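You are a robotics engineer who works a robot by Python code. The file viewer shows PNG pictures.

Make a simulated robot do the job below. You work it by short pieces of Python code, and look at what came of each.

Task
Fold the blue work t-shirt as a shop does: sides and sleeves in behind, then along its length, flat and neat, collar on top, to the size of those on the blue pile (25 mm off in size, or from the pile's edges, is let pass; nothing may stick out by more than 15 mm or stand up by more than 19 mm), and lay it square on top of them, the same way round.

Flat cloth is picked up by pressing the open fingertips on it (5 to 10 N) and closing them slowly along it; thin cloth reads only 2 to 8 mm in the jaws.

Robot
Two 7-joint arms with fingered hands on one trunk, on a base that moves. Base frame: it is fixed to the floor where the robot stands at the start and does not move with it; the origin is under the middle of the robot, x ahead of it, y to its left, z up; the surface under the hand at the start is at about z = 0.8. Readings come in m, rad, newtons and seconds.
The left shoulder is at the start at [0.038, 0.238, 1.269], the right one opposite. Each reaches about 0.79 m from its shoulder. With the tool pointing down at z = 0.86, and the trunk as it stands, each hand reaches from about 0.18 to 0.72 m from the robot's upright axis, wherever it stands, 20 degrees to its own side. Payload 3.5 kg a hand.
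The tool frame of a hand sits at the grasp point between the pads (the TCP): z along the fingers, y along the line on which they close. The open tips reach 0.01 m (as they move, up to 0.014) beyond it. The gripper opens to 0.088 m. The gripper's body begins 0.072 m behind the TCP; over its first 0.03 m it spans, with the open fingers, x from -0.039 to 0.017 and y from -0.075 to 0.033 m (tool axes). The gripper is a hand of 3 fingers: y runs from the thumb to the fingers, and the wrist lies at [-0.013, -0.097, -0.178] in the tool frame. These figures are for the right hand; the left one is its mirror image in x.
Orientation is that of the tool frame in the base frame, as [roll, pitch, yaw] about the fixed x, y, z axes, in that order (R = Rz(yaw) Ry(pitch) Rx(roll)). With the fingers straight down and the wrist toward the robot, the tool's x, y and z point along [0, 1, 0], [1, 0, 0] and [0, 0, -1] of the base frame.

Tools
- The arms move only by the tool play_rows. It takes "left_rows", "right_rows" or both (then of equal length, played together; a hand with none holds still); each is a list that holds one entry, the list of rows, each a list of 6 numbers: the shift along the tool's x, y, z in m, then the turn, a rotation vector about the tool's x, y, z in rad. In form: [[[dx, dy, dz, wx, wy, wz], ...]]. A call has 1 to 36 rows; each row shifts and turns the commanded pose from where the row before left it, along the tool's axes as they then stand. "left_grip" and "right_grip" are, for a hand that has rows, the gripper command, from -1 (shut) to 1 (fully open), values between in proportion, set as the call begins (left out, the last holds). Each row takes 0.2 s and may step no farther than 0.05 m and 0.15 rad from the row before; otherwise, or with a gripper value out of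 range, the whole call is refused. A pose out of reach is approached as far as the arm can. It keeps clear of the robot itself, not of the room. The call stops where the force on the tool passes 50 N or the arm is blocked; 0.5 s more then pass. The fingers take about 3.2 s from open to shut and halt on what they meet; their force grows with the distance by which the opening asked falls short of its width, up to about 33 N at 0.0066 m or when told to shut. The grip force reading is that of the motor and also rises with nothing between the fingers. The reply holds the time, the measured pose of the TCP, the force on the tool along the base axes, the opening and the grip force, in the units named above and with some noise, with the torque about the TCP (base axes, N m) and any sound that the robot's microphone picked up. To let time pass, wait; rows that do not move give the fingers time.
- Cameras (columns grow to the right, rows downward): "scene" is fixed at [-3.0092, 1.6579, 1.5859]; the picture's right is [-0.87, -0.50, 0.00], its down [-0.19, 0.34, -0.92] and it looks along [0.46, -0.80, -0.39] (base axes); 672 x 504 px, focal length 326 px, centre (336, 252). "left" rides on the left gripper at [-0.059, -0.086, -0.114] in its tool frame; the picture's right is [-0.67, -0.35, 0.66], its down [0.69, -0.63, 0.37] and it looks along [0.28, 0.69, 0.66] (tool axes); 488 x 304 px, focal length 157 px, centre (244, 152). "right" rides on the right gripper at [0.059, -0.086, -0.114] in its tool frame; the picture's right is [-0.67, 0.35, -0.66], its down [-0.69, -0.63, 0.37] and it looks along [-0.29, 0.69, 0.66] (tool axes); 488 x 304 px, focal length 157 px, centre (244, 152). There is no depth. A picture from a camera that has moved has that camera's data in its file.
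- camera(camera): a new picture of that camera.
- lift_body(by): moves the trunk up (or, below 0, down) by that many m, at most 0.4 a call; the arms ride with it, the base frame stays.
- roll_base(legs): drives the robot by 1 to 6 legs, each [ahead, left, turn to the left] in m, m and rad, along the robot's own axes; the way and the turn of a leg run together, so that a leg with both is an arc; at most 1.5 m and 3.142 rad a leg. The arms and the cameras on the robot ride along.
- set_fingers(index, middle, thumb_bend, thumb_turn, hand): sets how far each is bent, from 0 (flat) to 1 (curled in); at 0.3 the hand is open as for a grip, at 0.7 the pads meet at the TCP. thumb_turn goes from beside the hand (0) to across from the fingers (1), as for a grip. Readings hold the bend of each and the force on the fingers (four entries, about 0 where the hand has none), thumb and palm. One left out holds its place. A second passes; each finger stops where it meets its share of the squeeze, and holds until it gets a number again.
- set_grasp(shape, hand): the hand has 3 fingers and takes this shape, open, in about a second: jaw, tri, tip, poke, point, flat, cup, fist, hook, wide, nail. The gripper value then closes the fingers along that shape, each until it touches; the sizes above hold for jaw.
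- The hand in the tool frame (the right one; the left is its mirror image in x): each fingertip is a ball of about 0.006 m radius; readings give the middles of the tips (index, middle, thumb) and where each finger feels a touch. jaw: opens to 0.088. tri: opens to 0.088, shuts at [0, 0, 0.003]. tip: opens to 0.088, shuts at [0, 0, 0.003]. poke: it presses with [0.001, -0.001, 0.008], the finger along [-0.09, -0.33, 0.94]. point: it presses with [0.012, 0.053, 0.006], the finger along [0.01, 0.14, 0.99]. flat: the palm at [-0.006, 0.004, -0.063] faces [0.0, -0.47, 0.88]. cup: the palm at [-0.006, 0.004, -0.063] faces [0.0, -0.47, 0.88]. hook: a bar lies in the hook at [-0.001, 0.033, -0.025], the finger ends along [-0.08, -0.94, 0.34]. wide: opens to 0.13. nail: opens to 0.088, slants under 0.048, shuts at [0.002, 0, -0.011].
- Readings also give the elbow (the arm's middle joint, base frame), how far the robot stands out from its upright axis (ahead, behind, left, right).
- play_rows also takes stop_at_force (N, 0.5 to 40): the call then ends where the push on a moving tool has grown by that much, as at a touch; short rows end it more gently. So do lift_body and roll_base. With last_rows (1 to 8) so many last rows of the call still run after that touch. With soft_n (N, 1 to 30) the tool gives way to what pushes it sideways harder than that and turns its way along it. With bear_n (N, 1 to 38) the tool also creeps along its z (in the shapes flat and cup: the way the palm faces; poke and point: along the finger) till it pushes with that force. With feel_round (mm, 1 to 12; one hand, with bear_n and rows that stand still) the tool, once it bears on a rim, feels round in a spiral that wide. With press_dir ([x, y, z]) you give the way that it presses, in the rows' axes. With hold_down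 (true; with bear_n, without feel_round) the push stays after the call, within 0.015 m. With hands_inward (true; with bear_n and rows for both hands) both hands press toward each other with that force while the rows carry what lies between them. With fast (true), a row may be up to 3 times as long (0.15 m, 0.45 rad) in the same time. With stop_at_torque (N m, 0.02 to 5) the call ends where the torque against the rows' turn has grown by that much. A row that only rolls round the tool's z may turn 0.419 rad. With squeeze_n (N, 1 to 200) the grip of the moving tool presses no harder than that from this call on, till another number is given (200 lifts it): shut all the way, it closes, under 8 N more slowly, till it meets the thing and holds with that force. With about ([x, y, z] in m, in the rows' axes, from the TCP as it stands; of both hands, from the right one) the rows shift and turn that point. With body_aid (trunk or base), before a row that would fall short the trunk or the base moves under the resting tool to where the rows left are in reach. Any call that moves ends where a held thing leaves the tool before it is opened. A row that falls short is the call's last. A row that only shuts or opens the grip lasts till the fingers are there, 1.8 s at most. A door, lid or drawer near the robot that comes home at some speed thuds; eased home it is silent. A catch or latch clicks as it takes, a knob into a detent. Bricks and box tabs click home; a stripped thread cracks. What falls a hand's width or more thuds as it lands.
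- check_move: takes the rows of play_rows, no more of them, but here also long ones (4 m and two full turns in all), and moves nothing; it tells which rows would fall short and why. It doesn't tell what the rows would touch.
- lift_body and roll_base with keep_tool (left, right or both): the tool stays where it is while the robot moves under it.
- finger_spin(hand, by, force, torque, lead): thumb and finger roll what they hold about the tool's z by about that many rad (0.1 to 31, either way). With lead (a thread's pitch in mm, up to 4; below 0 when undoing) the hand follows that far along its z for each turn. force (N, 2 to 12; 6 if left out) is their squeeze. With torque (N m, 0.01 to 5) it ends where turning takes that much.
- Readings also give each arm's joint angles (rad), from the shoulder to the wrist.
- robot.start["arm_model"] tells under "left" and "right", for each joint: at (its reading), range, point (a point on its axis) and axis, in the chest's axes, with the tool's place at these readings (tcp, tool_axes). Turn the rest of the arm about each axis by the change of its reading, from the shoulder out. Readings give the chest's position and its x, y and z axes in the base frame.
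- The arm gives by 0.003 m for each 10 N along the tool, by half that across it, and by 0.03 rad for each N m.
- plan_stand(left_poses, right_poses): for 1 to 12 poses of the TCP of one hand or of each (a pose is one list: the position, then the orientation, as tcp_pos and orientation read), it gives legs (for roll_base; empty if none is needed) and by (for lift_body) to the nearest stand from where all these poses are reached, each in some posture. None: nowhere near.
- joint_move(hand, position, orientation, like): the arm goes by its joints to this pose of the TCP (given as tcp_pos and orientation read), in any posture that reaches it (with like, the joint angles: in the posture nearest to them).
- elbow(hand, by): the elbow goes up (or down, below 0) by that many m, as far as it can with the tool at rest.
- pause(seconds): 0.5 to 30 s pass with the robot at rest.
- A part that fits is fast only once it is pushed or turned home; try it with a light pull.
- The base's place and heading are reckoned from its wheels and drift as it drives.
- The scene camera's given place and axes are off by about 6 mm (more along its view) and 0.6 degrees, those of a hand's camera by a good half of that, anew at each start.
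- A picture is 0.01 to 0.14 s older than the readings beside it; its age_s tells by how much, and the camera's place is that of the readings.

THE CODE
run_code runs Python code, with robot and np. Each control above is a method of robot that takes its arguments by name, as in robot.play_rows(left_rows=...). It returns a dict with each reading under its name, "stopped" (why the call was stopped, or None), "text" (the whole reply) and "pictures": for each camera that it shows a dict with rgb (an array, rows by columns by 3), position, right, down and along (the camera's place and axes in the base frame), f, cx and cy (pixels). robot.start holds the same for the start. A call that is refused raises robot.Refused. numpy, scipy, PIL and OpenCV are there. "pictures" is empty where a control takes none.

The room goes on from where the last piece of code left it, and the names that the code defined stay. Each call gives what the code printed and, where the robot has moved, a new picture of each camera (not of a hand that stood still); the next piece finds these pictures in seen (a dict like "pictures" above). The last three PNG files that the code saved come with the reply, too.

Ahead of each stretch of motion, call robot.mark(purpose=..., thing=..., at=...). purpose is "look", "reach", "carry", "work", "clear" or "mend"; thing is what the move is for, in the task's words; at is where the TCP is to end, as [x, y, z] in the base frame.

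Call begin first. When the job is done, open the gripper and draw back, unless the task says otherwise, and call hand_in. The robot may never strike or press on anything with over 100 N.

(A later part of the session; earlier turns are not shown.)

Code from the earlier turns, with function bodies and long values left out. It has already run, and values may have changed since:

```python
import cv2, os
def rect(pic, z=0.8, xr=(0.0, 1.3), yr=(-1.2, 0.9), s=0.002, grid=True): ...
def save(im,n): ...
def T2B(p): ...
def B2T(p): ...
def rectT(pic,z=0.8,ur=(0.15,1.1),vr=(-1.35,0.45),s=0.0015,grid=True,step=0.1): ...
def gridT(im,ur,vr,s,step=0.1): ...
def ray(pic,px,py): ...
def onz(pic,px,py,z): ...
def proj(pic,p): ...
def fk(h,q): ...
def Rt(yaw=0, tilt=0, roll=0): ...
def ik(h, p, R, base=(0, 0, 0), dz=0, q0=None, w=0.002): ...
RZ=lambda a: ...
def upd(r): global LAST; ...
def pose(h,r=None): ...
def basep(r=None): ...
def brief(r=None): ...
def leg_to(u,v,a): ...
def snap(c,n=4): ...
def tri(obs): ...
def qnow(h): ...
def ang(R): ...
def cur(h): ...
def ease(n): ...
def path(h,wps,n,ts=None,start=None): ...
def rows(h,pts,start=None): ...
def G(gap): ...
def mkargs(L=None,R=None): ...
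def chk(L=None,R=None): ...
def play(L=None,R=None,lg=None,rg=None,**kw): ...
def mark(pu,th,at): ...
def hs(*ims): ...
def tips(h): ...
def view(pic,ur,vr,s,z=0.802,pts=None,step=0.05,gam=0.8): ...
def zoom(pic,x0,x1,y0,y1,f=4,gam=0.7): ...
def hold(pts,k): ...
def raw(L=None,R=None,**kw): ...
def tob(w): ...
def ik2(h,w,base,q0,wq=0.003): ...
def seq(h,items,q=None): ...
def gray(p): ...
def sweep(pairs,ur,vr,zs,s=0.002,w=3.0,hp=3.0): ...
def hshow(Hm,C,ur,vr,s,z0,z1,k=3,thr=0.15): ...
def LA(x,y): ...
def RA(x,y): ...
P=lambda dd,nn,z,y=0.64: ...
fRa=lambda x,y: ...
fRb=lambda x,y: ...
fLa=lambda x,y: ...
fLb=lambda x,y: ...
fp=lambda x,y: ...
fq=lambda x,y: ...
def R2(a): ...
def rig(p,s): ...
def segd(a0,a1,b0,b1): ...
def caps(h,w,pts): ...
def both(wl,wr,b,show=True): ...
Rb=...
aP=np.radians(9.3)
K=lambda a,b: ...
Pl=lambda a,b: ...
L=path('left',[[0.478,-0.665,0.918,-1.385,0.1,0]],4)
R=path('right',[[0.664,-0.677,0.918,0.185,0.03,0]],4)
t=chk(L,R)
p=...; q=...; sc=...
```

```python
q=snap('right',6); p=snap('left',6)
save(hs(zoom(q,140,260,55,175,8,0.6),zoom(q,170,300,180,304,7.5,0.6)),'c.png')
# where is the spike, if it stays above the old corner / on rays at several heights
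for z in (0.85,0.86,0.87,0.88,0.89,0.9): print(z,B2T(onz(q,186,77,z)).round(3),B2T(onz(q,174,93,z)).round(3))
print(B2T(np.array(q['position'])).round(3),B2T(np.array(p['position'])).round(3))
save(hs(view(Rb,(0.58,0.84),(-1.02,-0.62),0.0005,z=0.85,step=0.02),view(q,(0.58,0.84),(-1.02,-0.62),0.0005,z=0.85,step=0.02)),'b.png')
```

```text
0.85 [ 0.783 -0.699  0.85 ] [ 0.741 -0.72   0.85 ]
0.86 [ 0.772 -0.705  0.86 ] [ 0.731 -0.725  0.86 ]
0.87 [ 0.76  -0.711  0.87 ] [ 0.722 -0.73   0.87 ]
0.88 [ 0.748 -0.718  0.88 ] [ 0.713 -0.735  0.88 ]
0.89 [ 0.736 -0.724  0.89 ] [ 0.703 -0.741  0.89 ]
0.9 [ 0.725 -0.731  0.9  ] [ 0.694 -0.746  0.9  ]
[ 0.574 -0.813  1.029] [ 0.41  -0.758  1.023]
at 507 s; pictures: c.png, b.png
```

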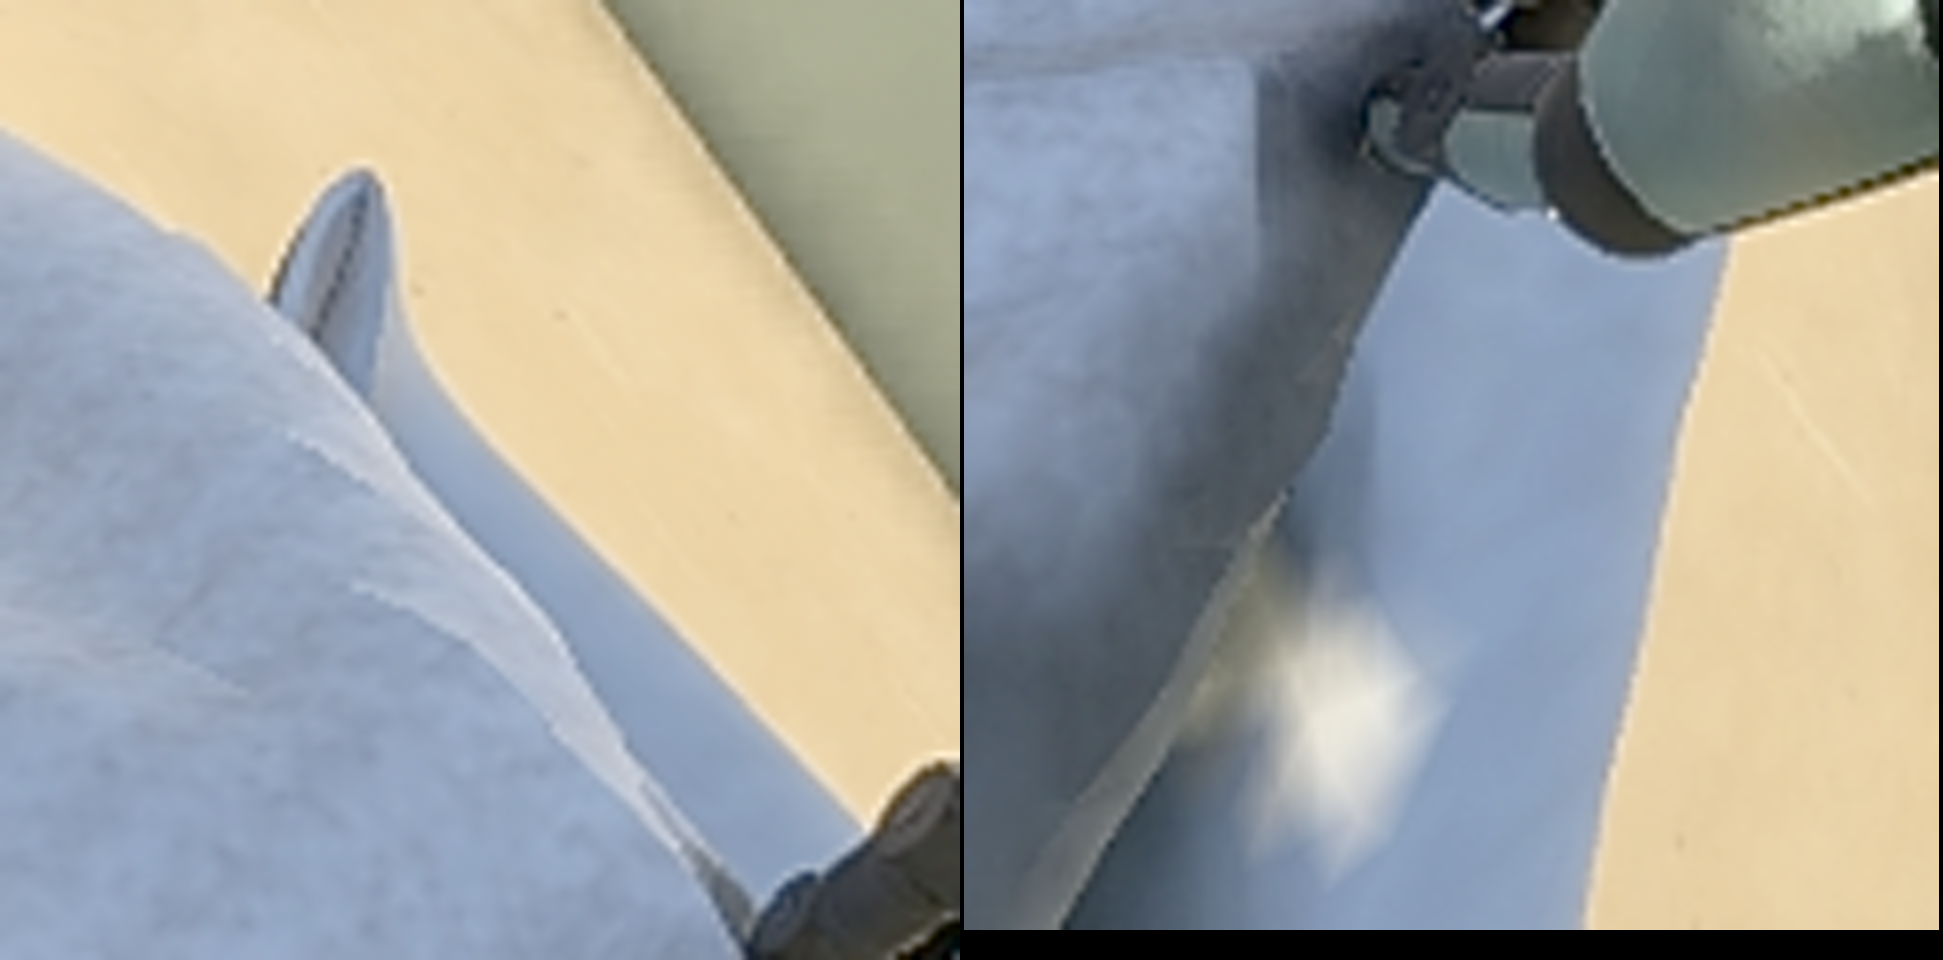

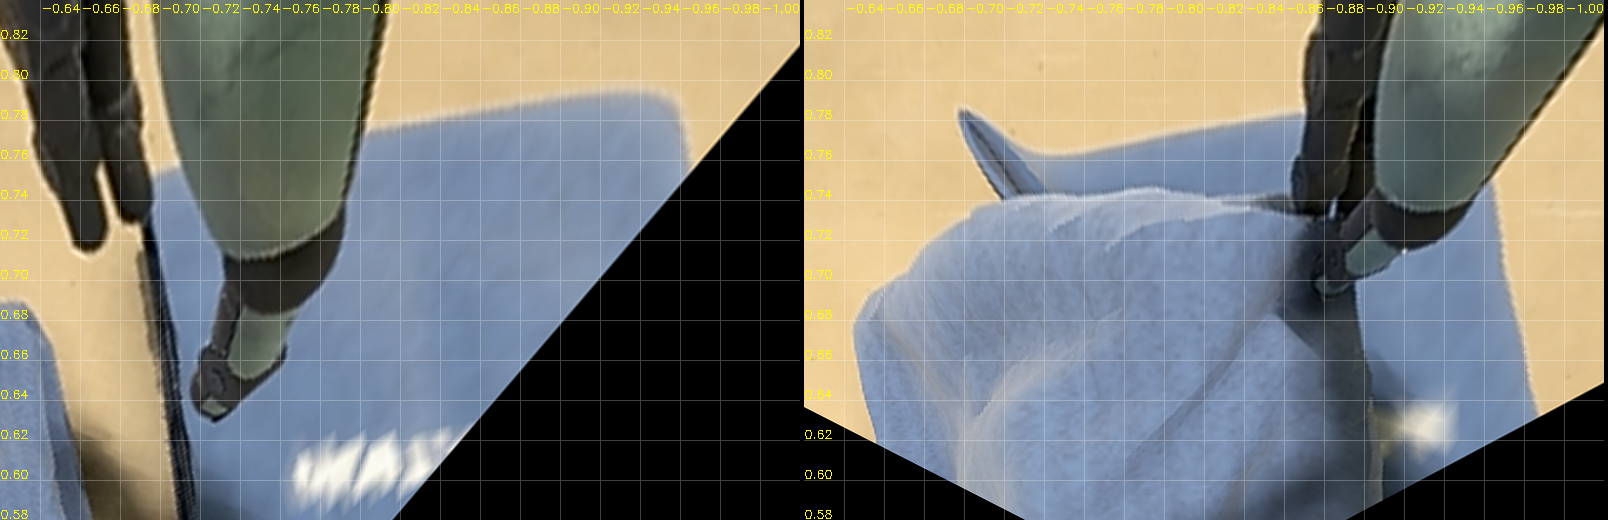

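```python
def W(a,b,z,yaw,tilt=0): return [*Pl(a,b),z,yaw,tilt,0]
def AB(p): return R2(-aP)@np.array(p[:2])
print(AB(cur('left')),AB(cur('right')))
mark('mend','blue pile, turned-up edge of its top shirt',W(0.535,-0.785,0.99,0)[:3])
L=path('left',[W(0.347,-0.87,0.945,-1.39,0.05),W(0.352,-0.82,0.955,-1.39,0),W(0.355,-0.775,0.95,-1.39,0)],13)
R=path('right',[W(0.529,-0.905,0.965,0.18,0.03),W(0.534,-0.845,0.99,0.18,0.03),W(0.537,-0.79,0.992,0.18,0.03)],13)
t=chk(L,R)
if 'short' not in t:
    play(L,R)
    p=snap('left',3); q=snap('right',3); sc=snap('scene',6)
    save(hs(zoom(p,0,488,0,304,1.9,0.6),zoom(q,0,488,0,304,1.9,0.6)),'c.png')
    save(hs(view(p,(0.38,0.84),(-1.06,-0.55),0.0006,z=0.85),view(q,(0.38,0.84),(-1.06,-0.55),0.0006,z=0.85)),'b.png')
    save(zoom(sc,100,200,150,215,10,0.7),'s.png')
```

```text
[ 0.34294392 -0.9116037 ] [ 0.52485625 -0.9531223 ]
left_rows max step 0.015 0.019
right_rows max step 0.021 0.002
every row is in reach
left fingertips at the last pose, as now bent (base frame): [[0.696, -0.502, 0.947], [0.707, -0.495, 0.947], [0.689, -0.484, 0.948]]
right fingertips at the last pose, as now bent (base frame): [[0.86, -0.409, 0.988], [0.868, -0.421, 0.988], [0.848, -0.421, 0.988]]
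t 510.9 stopped None base [ 0.01  -0.746 -0.006] chest z 1.1826
left [ 0.4755 -0.7058  0.9499] roll,tilt,yaw [-0.002  0.004 -1.391] F [-0.4  1.3 -0.5] gap 0.0058 gf 15.7 ff [0.0, 0.0, 0.1, 0.1, 0.0, 0.0] elb [ 0.314 -0.374  1.063] q [1.012, 0.703, -0.78, 1.799, 1.778, -1.454, 0.108]
right [ 0.6575 -0.6913  0.9917] roll,tilt,yaw [-0.002  0.032  0.187] F [-1.  -0.3  1.2] gap 0.0 gf 16.3 ff [0.0, 0.1, 0.0, 0.0, 0.0, 0.0] elb [ 0.353 -0.915  1.097] q [1.339, 0.068, -0.564, 0.969, 0.85, -1.606, 1.103]
at 511 s; pictures: scene, right, left, c.png, b.png, s.png
```

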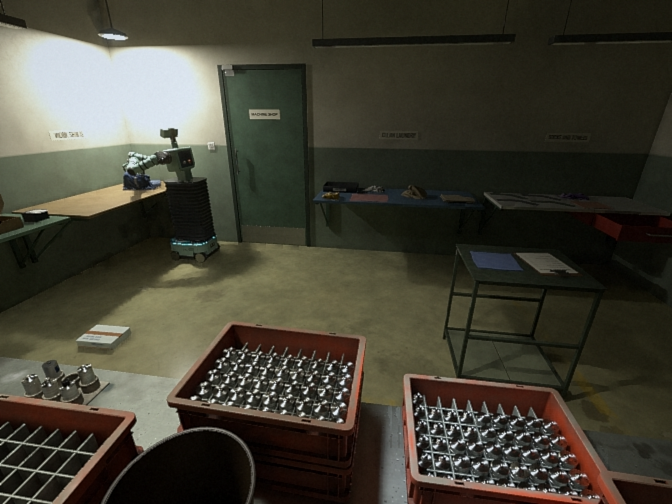

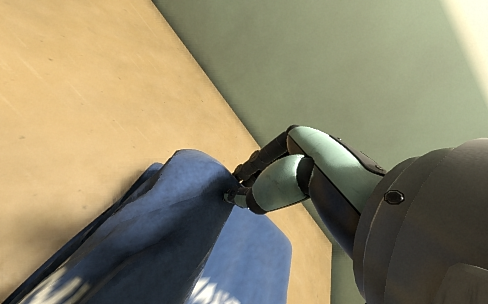

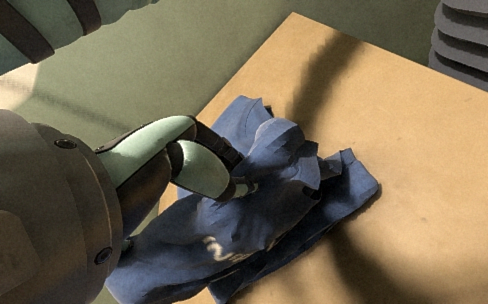

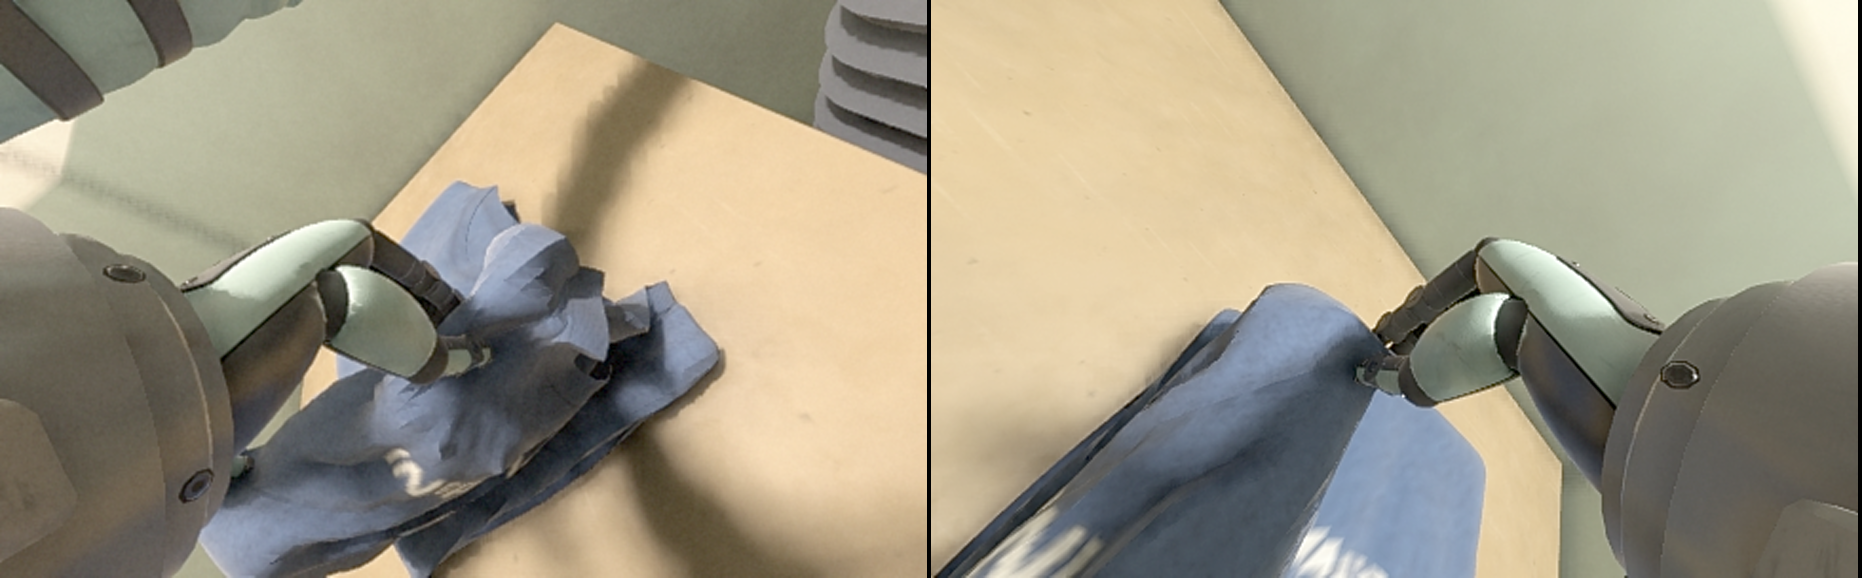

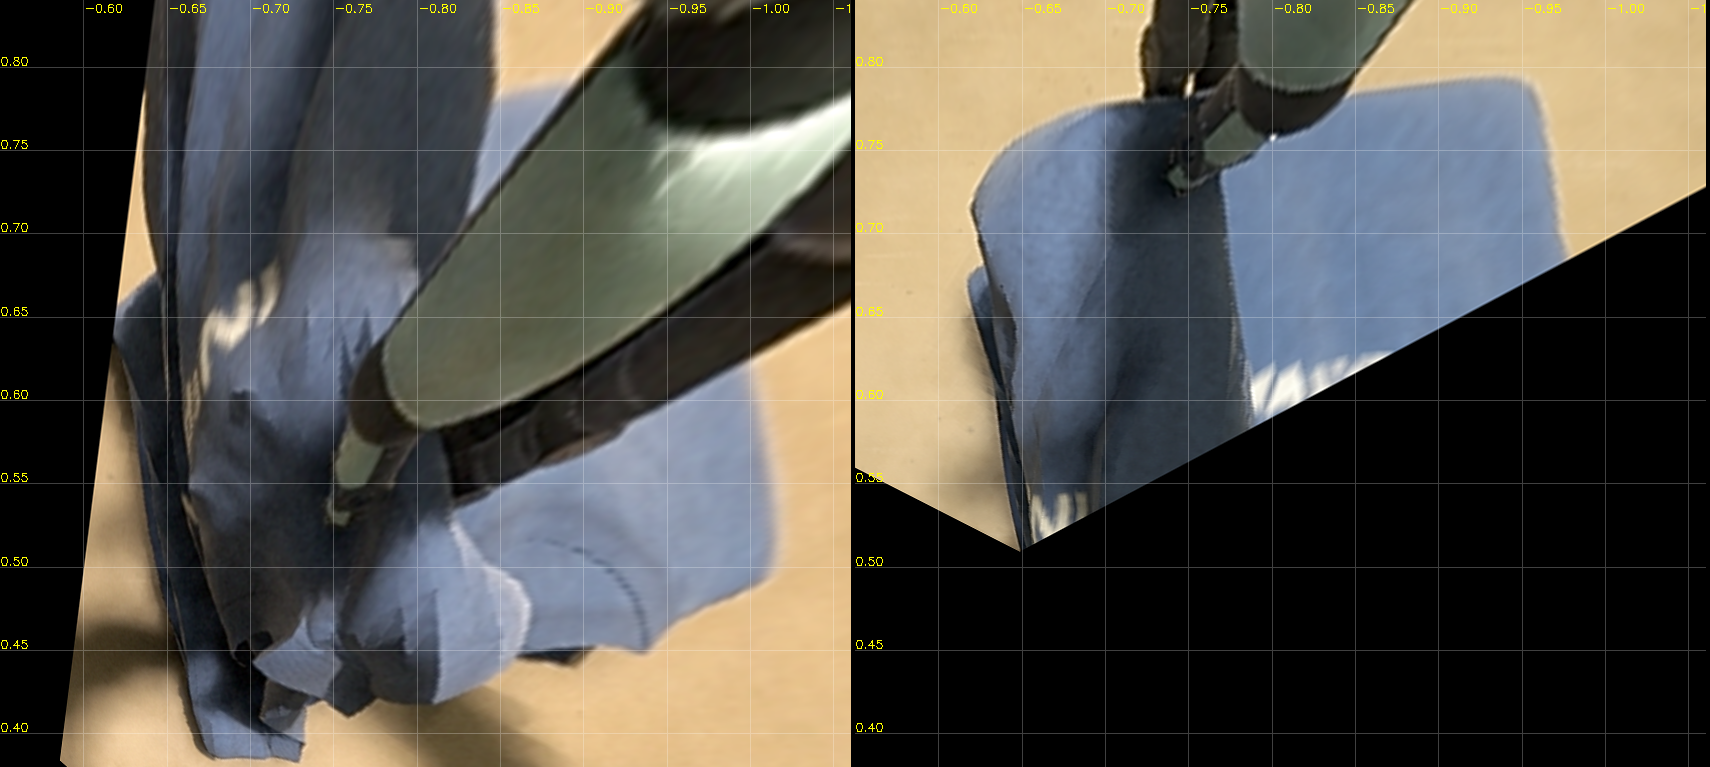

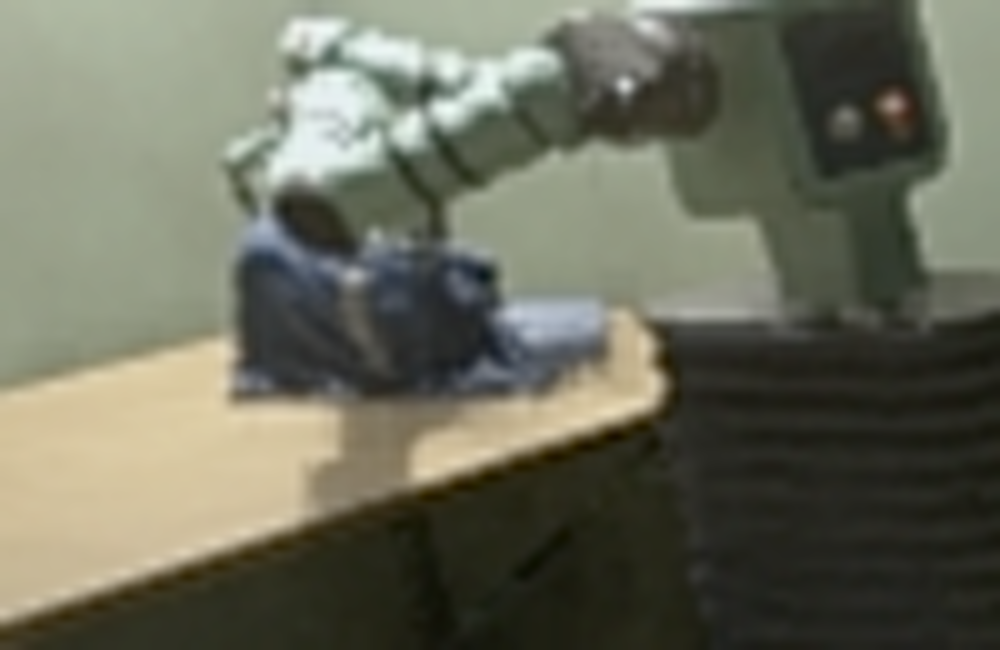

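```python
mark('carry','folded blue work t-shirt onto the blue pile',W(0.55,-0.87,1.145,0)[:3])
L=path('left',[W(0.36,-0.775,1.04,-1.40,0),W(0.365,-0.795,1.092,-1.41,0),W(0.368,-0.865,1.097,-1.41,0)],15)
R=path('right',[W(0.542,-0.787,1.088,0.17,0.05),W(0.545,-0.805,1.142,0.165,0.07),W(0.548,-0.875,1.147,0.165,0.07)],15)
t=chk(L,R)
if 'short' not in t:
    play(L,R)
    p=snap('left',4); q=snap('right',4); sc=snap('scene',6)
    save(hs(zoom(p,0,488,0,304,1.9,0.6),zoom(q,0,488,0,304,1.9,0.6)),'c.png')
    save(hs(view(p,(0.36,0.84),(-1.06,-0.6),0.0006,z=0.85),view(q,(0.36,0.84),(-1.06,-0.6),0.0006,z=0.85)),'b.png')
    save(zoom(sc,100,200,140,205,10,0.7),'s.png')
```

```text
left_rows max step 0.024 0.004
right_rows max step 0.024 0.009
every row is in reach
left fingertips at the last pose, as now bent (base frame): [[0.753, -0.576, 1.094], [0.762, -0.569, 1.094], [0.746, -0.558, 1.095]]
right fingertips at the last pose, as now bent (base frame): [[0.913, -0.479, 1.143], [0.921, -0.49, 1.143], [0.901, -0.49, 1.143]]
t 514.7 stopped None base [ 0.01  -0.746 -0.006] chest z 1.1813
left [ 0.5028 -0.7957  1.0964] roll,tilt,yaw [ 0.002  0.002 -1.41 ] F [-0.4  0.5 -0.9] gap 0.0058 gf 16.4 ff [0.0, 0.0, 0.1, 0.0, 0.0, 0.0] elb [ 0.374 -0.462  1.166] q [1.466, 0.532, -0.803, 1.524, 2.005, -1.611, 0.29]
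right [ 0.6829 -0.7766  1.1471] roll,tilt,yaw [0.002 0.065 0.161] F [-0.1  1.1 -0.5] gap 0.0 gf 15.8 ff [0.0, 0.0, 0.0, 0.0, 0.0, 0.0] elb [ 0.376 -0.951  1.171] q [1.534, 0.244, -0.353, 1.009, 1.08, -1.897, 1.054]
at 515 s; pictures: scene, right, left, c.png, b.png, s.png
```

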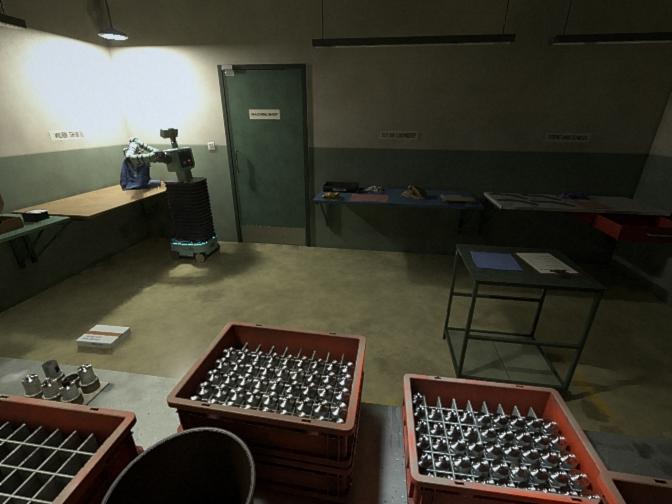

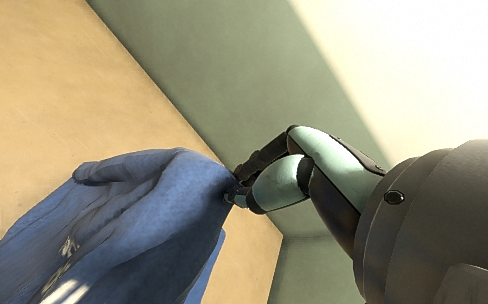

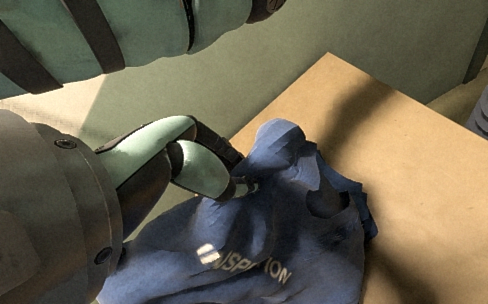

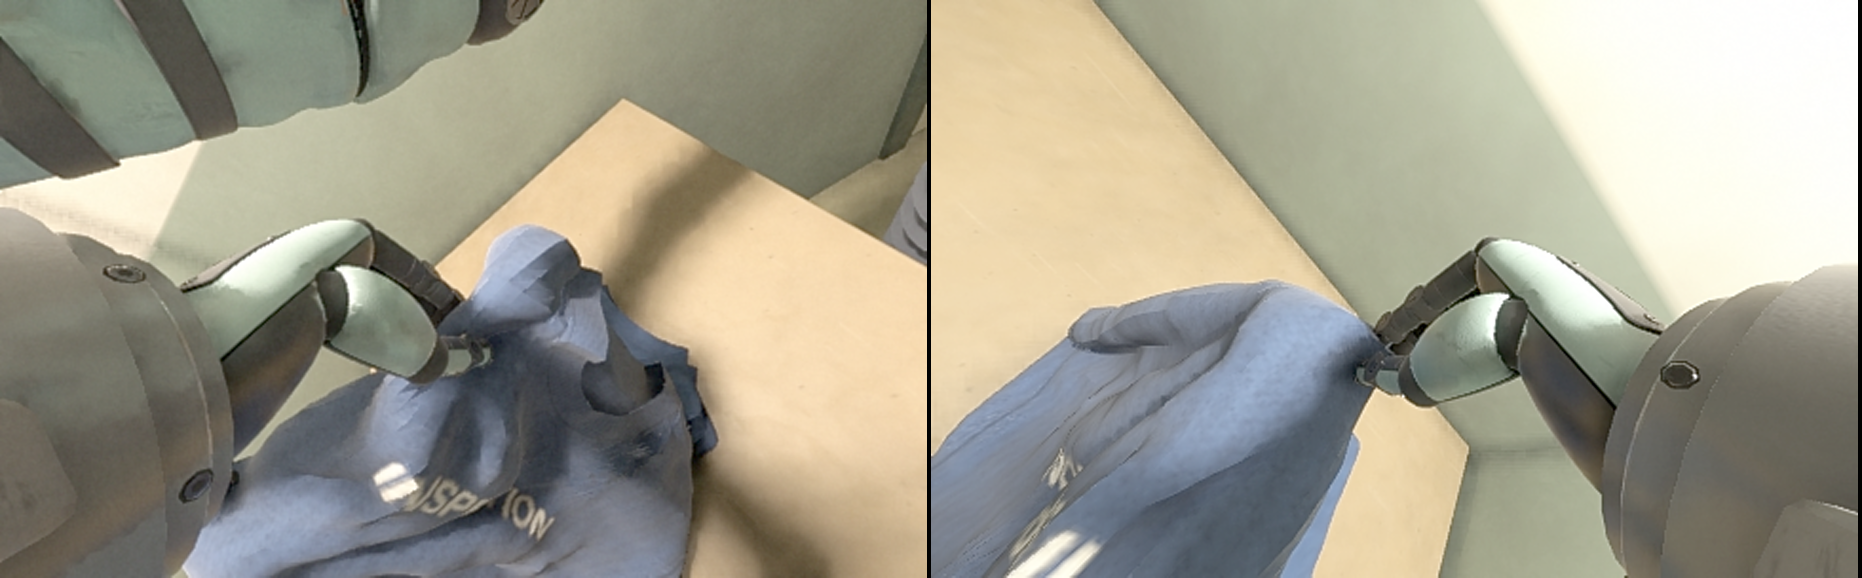

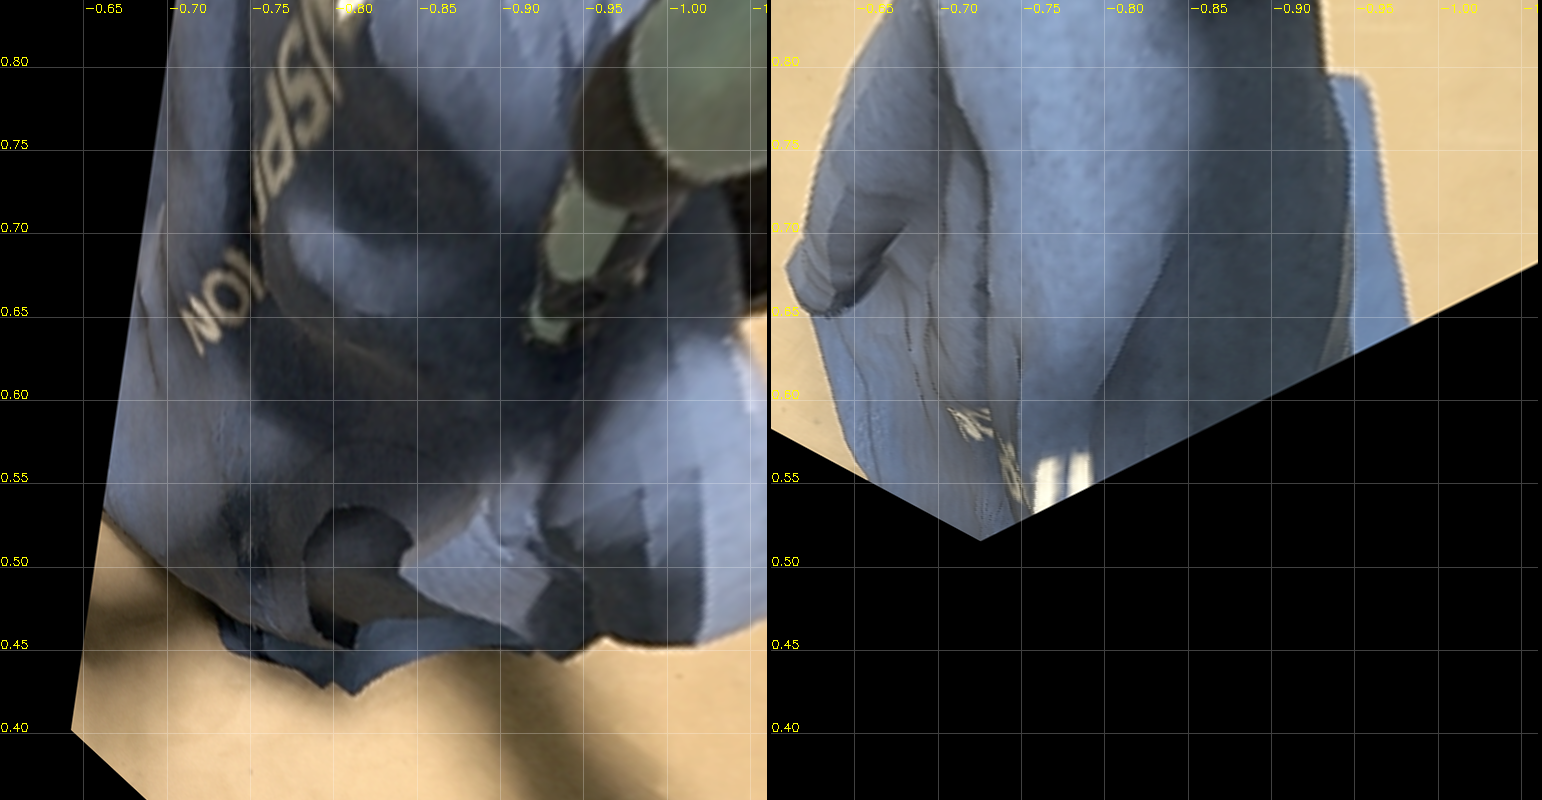

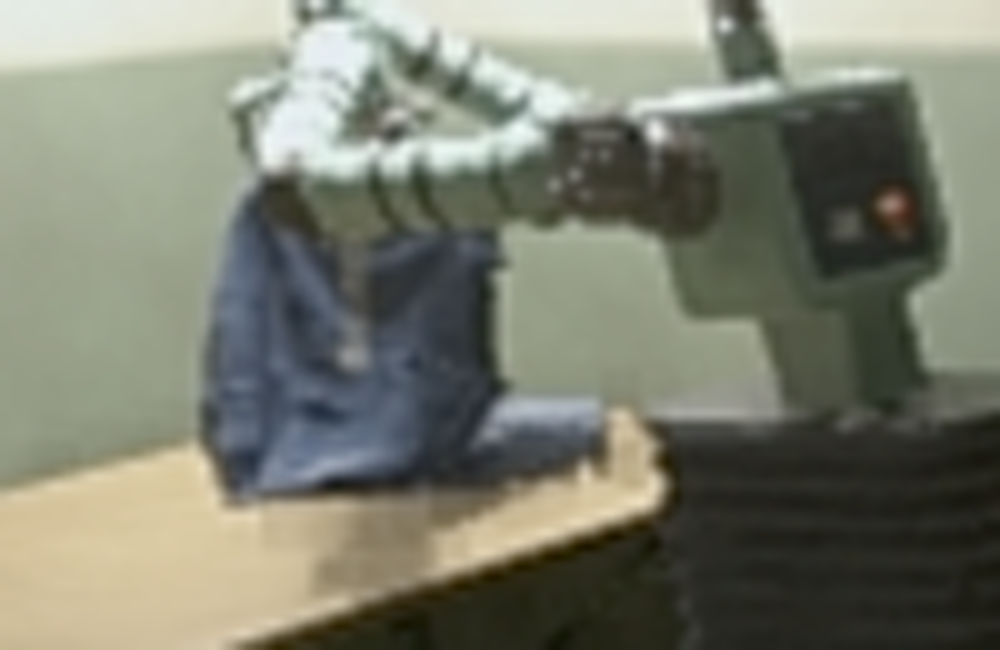

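```python
save(hs(zoom(q,0,250,130,304,4.2,0.55),zoom(p,200,400,110,304,4.0,0.5)),'c.png')
sc=snap('scene',12)
def proj(pic,P):
    d=T2B(np.array(P,float))-np.array(pic['position']); z=d@np.array(pic['along'])
    return pic['cx']+pic['f']*(d@np.array(pic['right']))/z, pic['cy']+pic['f']*(d@np.array(pic['down']))/z
im=zoom(sc,110,170,150,198,18,0.7).copy()
for P in [(0.752,-0.688,0.852),(0.445,-0.738,0.852),(0.752,-0.688,0.80),(0.445,-0.738,0.80),(0.49,-1.01,0.852),cur('left')[:3],cur('right')[:3]]:
    x,y=proj(sc,P); cv2.circle(im,(int((x-110)*18),int((y-150)*18)),6,(255,0,0),2)
save(im,'s.png')
```

```text
at 515 s; pictures: c.png, s.png
```

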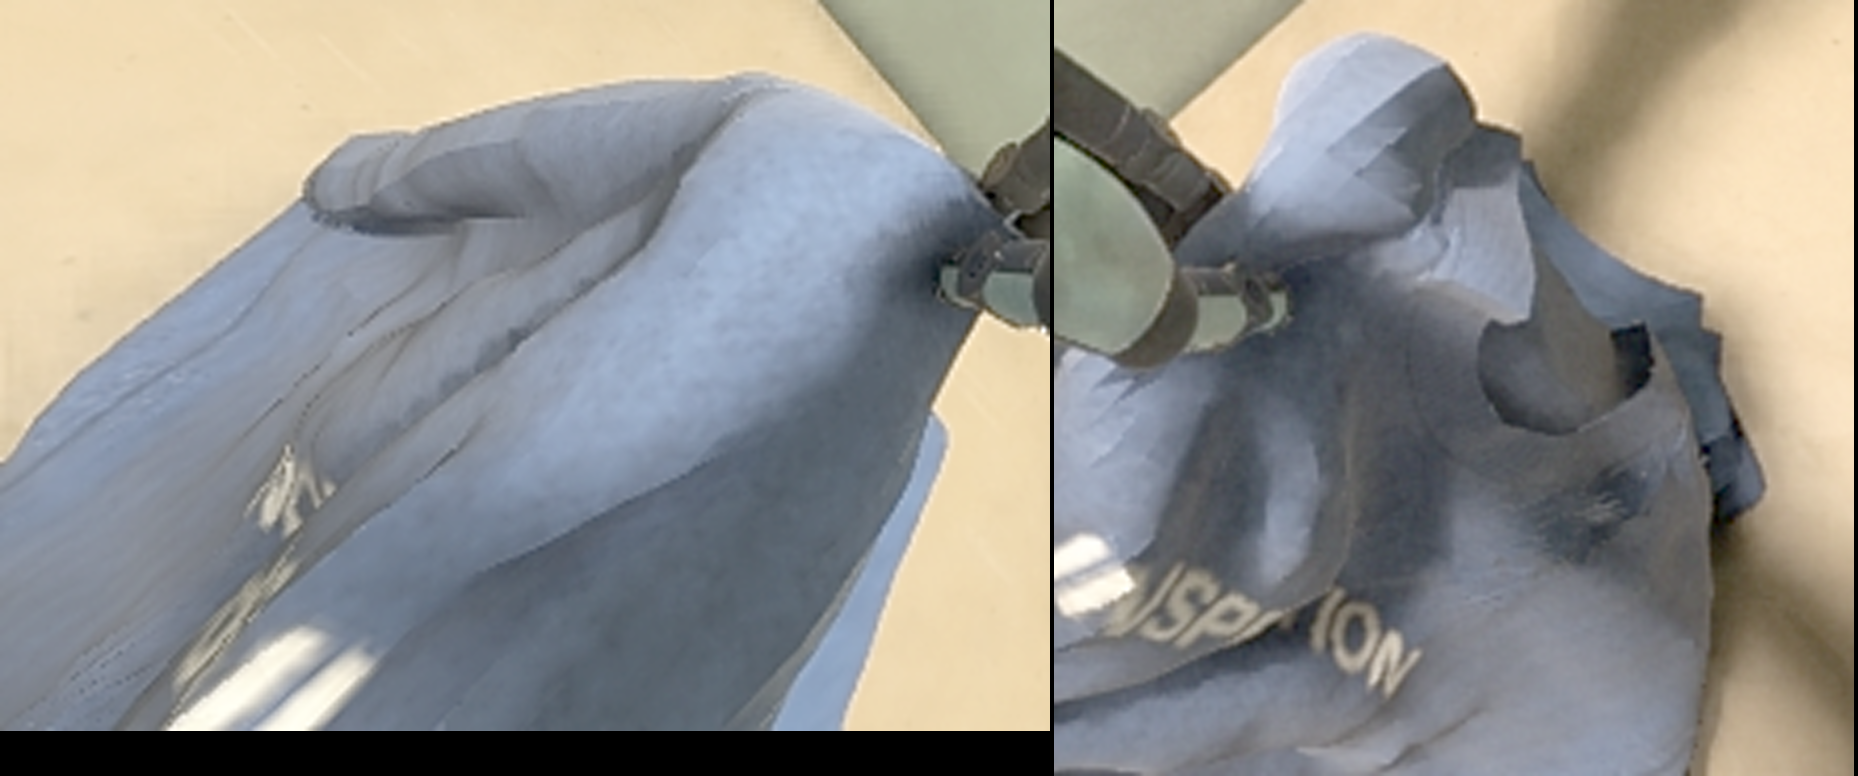

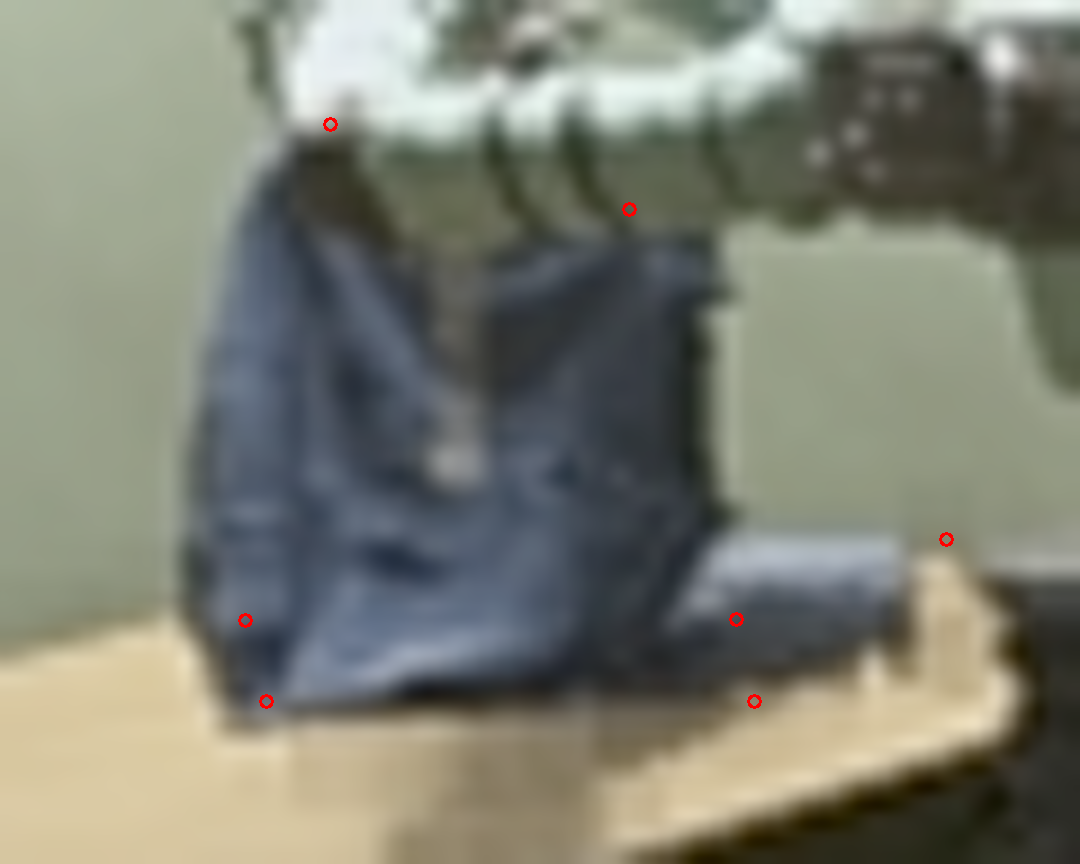

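```python
mark('mend','blue work t-shirt, back to the table for refolding',[0.33,-0.05,0.83])
r=upd(robot.roll_base(legs=[leg_to(0.0,-0.14,0.0)])); brief()
l0=cur('left'); r0=cur('right')
def pair(M,ang,zl,zr,yl,yr,half=0.092,tl=0,tr=0):
    d=np.array([np.cos(ang),np.sin(ang)])*half
    return [M[0]-d[0],M[1]-d[1],zl,yl,tl,0],[M[0]+d[0],M[1]+d[1],zr,yr,tr,0]
Ws=[pair((0.585,-0.16),-0.5,1.10,1.147,-1.55,0.0),pair((0.585,-0.145),-1.1,1.10,1.14,-1.7,-0.2),pair((0.575,-0.14),-1.6,1.085,1.115,-1.8,-0.3),
    pair((0.46,-0.14),-1.68,0.97,0.985,-2.05,-0.3),pair((0.33,-0.14),-1.78,0.835,0.835,-2.2,-0.25)]
for a,c in Ws: both(a,c,tuple(basep()))
t=chk(np.array([w[0] for w in Ws]),np.array([w[1] for w in Ws]))
sc=snap('scene',8); save(zoom(sc,70,190,145,215,9,0.7),'s.png')
```

```text
t 518.9 stopped None base [ 0.002 -0.148 -0.001] chest z 1.1814
left [ 0.4935 -0.1983  1.0968] roll,tilt,yaw [ 0.003 -0.002 -1.408] F [-1.3 -0.8 -1.3] gap 0.0058 gf 15.8 ff [0.0, 0.0, 0.1, 0.0, 0.1, 0.1] elb [0.364 0.134 1.167] q [1.47, 0.534, -0.805, 1.522, 2.009, -1.614, 0.291]
right [ 0.6732 -0.1791  1.147 ] roll,tilt,yaw [0.002 0.065 0.164] F [ 1.2 -0.1  0.9] gap 0.0 gf 15.8 ff [0.1, 0.1, 0.0, 0.1, 0.1, 0.0] elb [ 0.367 -0.356  1.17 ] q [1.532, 0.244, -0.354, 1.011, 1.08, -1.899, 1.056]
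[ 0.5  -0.12  1.1  -1.55  0.    0.  ] [ 0.67 -0.2   1.15  0.    0.    0.  ] (np.float64(0.002414256144957848), np.float64(-0.1477943888219933), np.float64(-0.0012831551628262328)) err 0 0 clear 44 elbow q 1.49 0.99
[ 0.54 -0.06  1.1  -1.7   0.    0.  ] [ 0.63 -0.23  1.14 -0.2   0.    0.  ] (np.float64(0.002414256144957848), np.float64(-0.1477943888219933), np.float64(-0.0012831551628262328)) err 0 0 clear 65 elbow q 1.23 1.28
[ 0.58 -0.05  1.08 -1.8   0.    0.  ] [ 0.57 -0.23  1.12 -0.3   0.    0.  ] (np.float64(0.002414256144957848), np.float64(-0.1477943888219933), np.float64(-0.0012831551628262328)) err 0 0 clear 82 elbow q 0.92 1.59
[ 0.47 -0.05  0.97 -2.05  0.    0.  ] [ 0.45 -0.23  0.98 -0.3   0.    0.  ] (np.float64(0.002414256144957848), np.float64(-0.1477943888219933), np.float64(-0.0012831551628262328)) err 0 0 clear 79 elbow q 1.50 2.09
[ 0.35 -0.05  0.84 -2.2   0.    0.  ] [ 0.31 -0.23  0.84 -0.25  0.    0.  ] (np.float64(0.002414256144957848), np.float64(-0.1477943888219933), np.float64(-0.0012831551628262328)) err 0 0 clear 86 elbow q 1.83 2.31
left_rows max step 0.181 0.25
right_rows max step 0.205 0.2
every row is in reach
left fingertips at the last pose, as now bent (base frame): [[0.339, 0.068, 0.832], [0.35, 0.066, 0.832], [0.346, 0.086, 0.833]]
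right fingertips at the last pose, as now bent (base frame): [[0.374, -0.1, 0.83], [0.377, -0.114, 0.83], [0.359, -0.106, 0.831]]
at 521 s; pictures: scene, right, left, s.png
```

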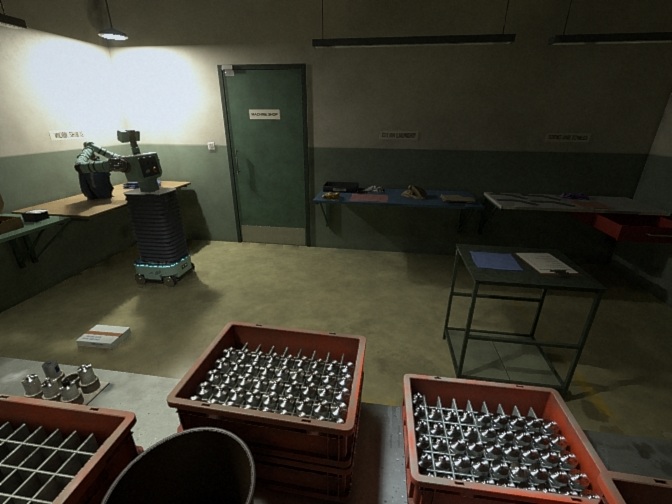

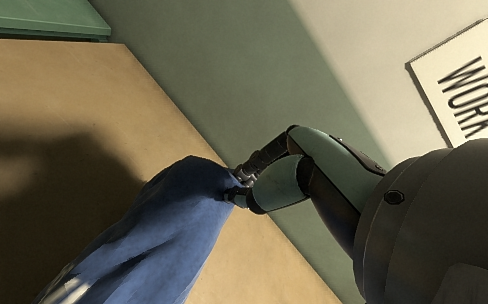

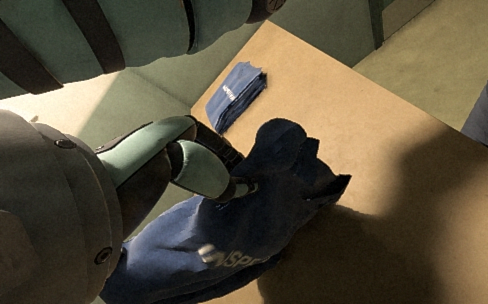

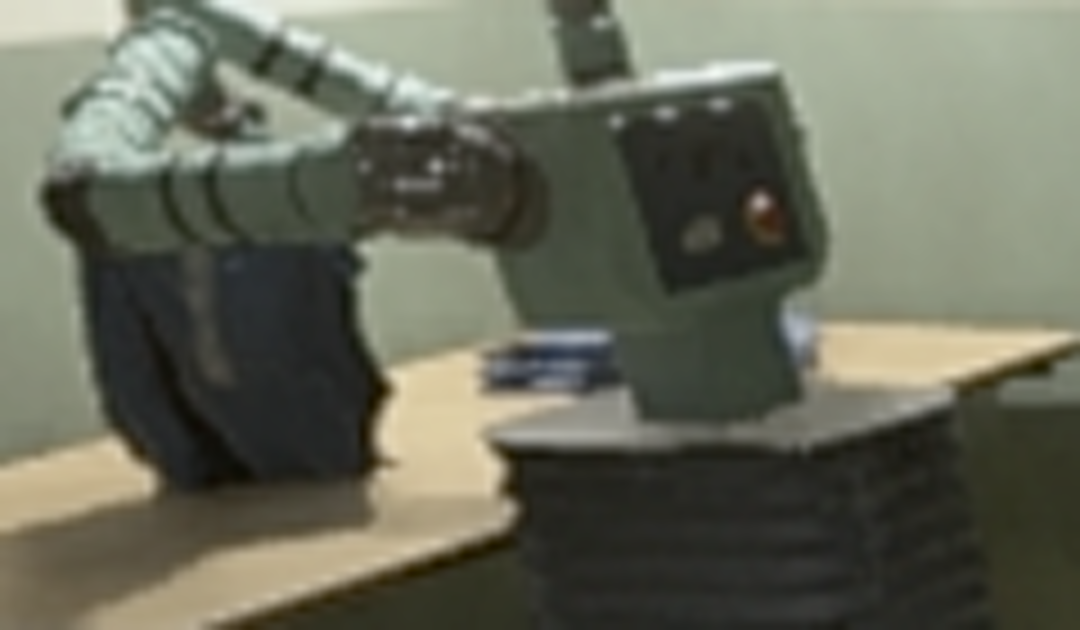

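```python
brief()
for w in Ws: print(np.round(w[0],3), np.round(w[1],3))
import inspect
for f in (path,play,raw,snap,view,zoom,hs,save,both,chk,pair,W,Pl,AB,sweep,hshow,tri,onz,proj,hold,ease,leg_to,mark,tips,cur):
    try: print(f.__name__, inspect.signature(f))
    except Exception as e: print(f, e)
ps=snap('scene',1); pl=snap('left',1); pr=snap('right',1)
print(type(ps))
```

```text
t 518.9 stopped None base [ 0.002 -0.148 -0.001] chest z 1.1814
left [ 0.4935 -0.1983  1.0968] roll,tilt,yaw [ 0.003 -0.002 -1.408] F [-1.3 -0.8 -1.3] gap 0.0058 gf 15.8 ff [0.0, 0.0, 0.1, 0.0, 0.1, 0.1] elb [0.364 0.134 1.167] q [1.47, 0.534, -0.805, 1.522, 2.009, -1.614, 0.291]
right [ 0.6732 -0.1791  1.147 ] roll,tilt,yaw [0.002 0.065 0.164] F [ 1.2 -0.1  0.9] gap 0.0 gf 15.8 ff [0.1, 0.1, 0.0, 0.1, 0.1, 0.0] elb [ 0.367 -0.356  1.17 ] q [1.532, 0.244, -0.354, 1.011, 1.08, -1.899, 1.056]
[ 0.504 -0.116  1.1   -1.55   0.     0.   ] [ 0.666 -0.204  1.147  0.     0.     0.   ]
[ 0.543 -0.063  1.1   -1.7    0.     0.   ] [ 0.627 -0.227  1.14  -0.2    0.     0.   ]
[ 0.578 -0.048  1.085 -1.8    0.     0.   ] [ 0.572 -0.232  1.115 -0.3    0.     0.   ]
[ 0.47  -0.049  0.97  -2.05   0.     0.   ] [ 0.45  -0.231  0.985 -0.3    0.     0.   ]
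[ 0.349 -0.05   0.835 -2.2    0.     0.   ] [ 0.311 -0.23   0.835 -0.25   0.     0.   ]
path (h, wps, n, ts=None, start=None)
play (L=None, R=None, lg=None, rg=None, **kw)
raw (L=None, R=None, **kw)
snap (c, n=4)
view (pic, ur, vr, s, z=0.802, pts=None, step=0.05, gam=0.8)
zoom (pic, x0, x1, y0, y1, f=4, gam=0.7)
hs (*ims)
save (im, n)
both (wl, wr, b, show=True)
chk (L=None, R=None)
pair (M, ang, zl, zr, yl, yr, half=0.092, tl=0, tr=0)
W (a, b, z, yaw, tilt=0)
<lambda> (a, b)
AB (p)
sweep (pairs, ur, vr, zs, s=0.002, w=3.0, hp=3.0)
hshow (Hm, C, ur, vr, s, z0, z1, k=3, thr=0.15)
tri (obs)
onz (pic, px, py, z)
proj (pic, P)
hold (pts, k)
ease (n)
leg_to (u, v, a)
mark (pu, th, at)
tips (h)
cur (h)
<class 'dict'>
at 521 s; pictures: none, as the robot has not moved
```

```python
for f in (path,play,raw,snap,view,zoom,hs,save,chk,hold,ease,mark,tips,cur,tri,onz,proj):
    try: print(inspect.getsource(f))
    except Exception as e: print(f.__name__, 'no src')
save(zoom(ps,200,560,100,400,f=4),'a')
save(hs(zoom(pl,0,488,0,304,f=2),zoom(pr,0,488,0,304,f=2)),'b')
```

```text
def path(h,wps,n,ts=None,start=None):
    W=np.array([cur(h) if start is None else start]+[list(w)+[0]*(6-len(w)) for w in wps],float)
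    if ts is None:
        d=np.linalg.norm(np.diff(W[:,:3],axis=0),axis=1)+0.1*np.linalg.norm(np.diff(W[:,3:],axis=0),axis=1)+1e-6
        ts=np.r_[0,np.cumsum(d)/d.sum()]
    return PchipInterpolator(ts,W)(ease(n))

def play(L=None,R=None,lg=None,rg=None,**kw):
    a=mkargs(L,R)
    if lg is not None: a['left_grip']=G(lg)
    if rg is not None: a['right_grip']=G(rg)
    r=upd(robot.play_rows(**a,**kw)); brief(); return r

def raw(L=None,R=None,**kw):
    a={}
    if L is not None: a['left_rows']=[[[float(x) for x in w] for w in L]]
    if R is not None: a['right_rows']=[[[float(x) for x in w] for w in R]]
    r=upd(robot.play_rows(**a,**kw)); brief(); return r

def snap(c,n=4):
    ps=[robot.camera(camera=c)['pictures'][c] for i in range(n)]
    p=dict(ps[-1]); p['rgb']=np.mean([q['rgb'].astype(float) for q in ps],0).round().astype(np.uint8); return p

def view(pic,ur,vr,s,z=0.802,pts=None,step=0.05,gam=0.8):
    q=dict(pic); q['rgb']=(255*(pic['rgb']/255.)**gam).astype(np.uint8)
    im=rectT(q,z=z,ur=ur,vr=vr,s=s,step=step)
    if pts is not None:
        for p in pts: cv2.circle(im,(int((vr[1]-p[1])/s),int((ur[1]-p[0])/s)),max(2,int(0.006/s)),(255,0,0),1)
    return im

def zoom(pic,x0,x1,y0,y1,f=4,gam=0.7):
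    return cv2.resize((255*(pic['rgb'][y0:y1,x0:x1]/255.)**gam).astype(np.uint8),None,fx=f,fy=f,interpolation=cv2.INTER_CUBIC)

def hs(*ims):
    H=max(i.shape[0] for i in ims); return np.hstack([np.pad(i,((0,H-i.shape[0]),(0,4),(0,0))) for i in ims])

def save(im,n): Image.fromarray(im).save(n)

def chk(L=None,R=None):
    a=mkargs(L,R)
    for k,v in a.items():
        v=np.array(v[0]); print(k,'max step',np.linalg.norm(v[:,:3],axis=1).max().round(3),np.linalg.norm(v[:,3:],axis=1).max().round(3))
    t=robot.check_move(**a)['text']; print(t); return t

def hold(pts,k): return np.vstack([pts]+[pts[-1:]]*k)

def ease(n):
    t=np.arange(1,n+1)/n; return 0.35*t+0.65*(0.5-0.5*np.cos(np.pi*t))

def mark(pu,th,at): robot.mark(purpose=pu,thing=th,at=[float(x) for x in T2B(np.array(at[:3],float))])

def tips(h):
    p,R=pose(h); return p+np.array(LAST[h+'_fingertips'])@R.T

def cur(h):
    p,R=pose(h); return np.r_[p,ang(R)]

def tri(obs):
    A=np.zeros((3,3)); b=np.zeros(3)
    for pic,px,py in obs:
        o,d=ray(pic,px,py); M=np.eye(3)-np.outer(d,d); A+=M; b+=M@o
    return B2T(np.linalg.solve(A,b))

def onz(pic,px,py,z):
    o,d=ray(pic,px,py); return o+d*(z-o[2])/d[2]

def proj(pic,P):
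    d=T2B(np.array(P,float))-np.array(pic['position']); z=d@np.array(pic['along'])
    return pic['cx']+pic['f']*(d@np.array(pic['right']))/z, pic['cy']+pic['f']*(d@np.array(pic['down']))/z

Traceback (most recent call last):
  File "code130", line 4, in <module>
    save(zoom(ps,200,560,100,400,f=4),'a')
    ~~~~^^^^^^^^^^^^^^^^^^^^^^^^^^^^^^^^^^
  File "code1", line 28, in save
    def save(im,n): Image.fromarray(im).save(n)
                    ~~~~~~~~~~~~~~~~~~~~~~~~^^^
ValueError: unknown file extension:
at 521 s; pictures: none, as the robot has not moved
```

```python
save(zoom(ps,200,560,100,400,f=4),'a.png')
save(hs(zoom(pl,0,488,0,304,f=2),zoom(pr,0,488,0,304,f=2)),'b.png')
```

```text
at 521 s; pictures: a.png, b.png
```

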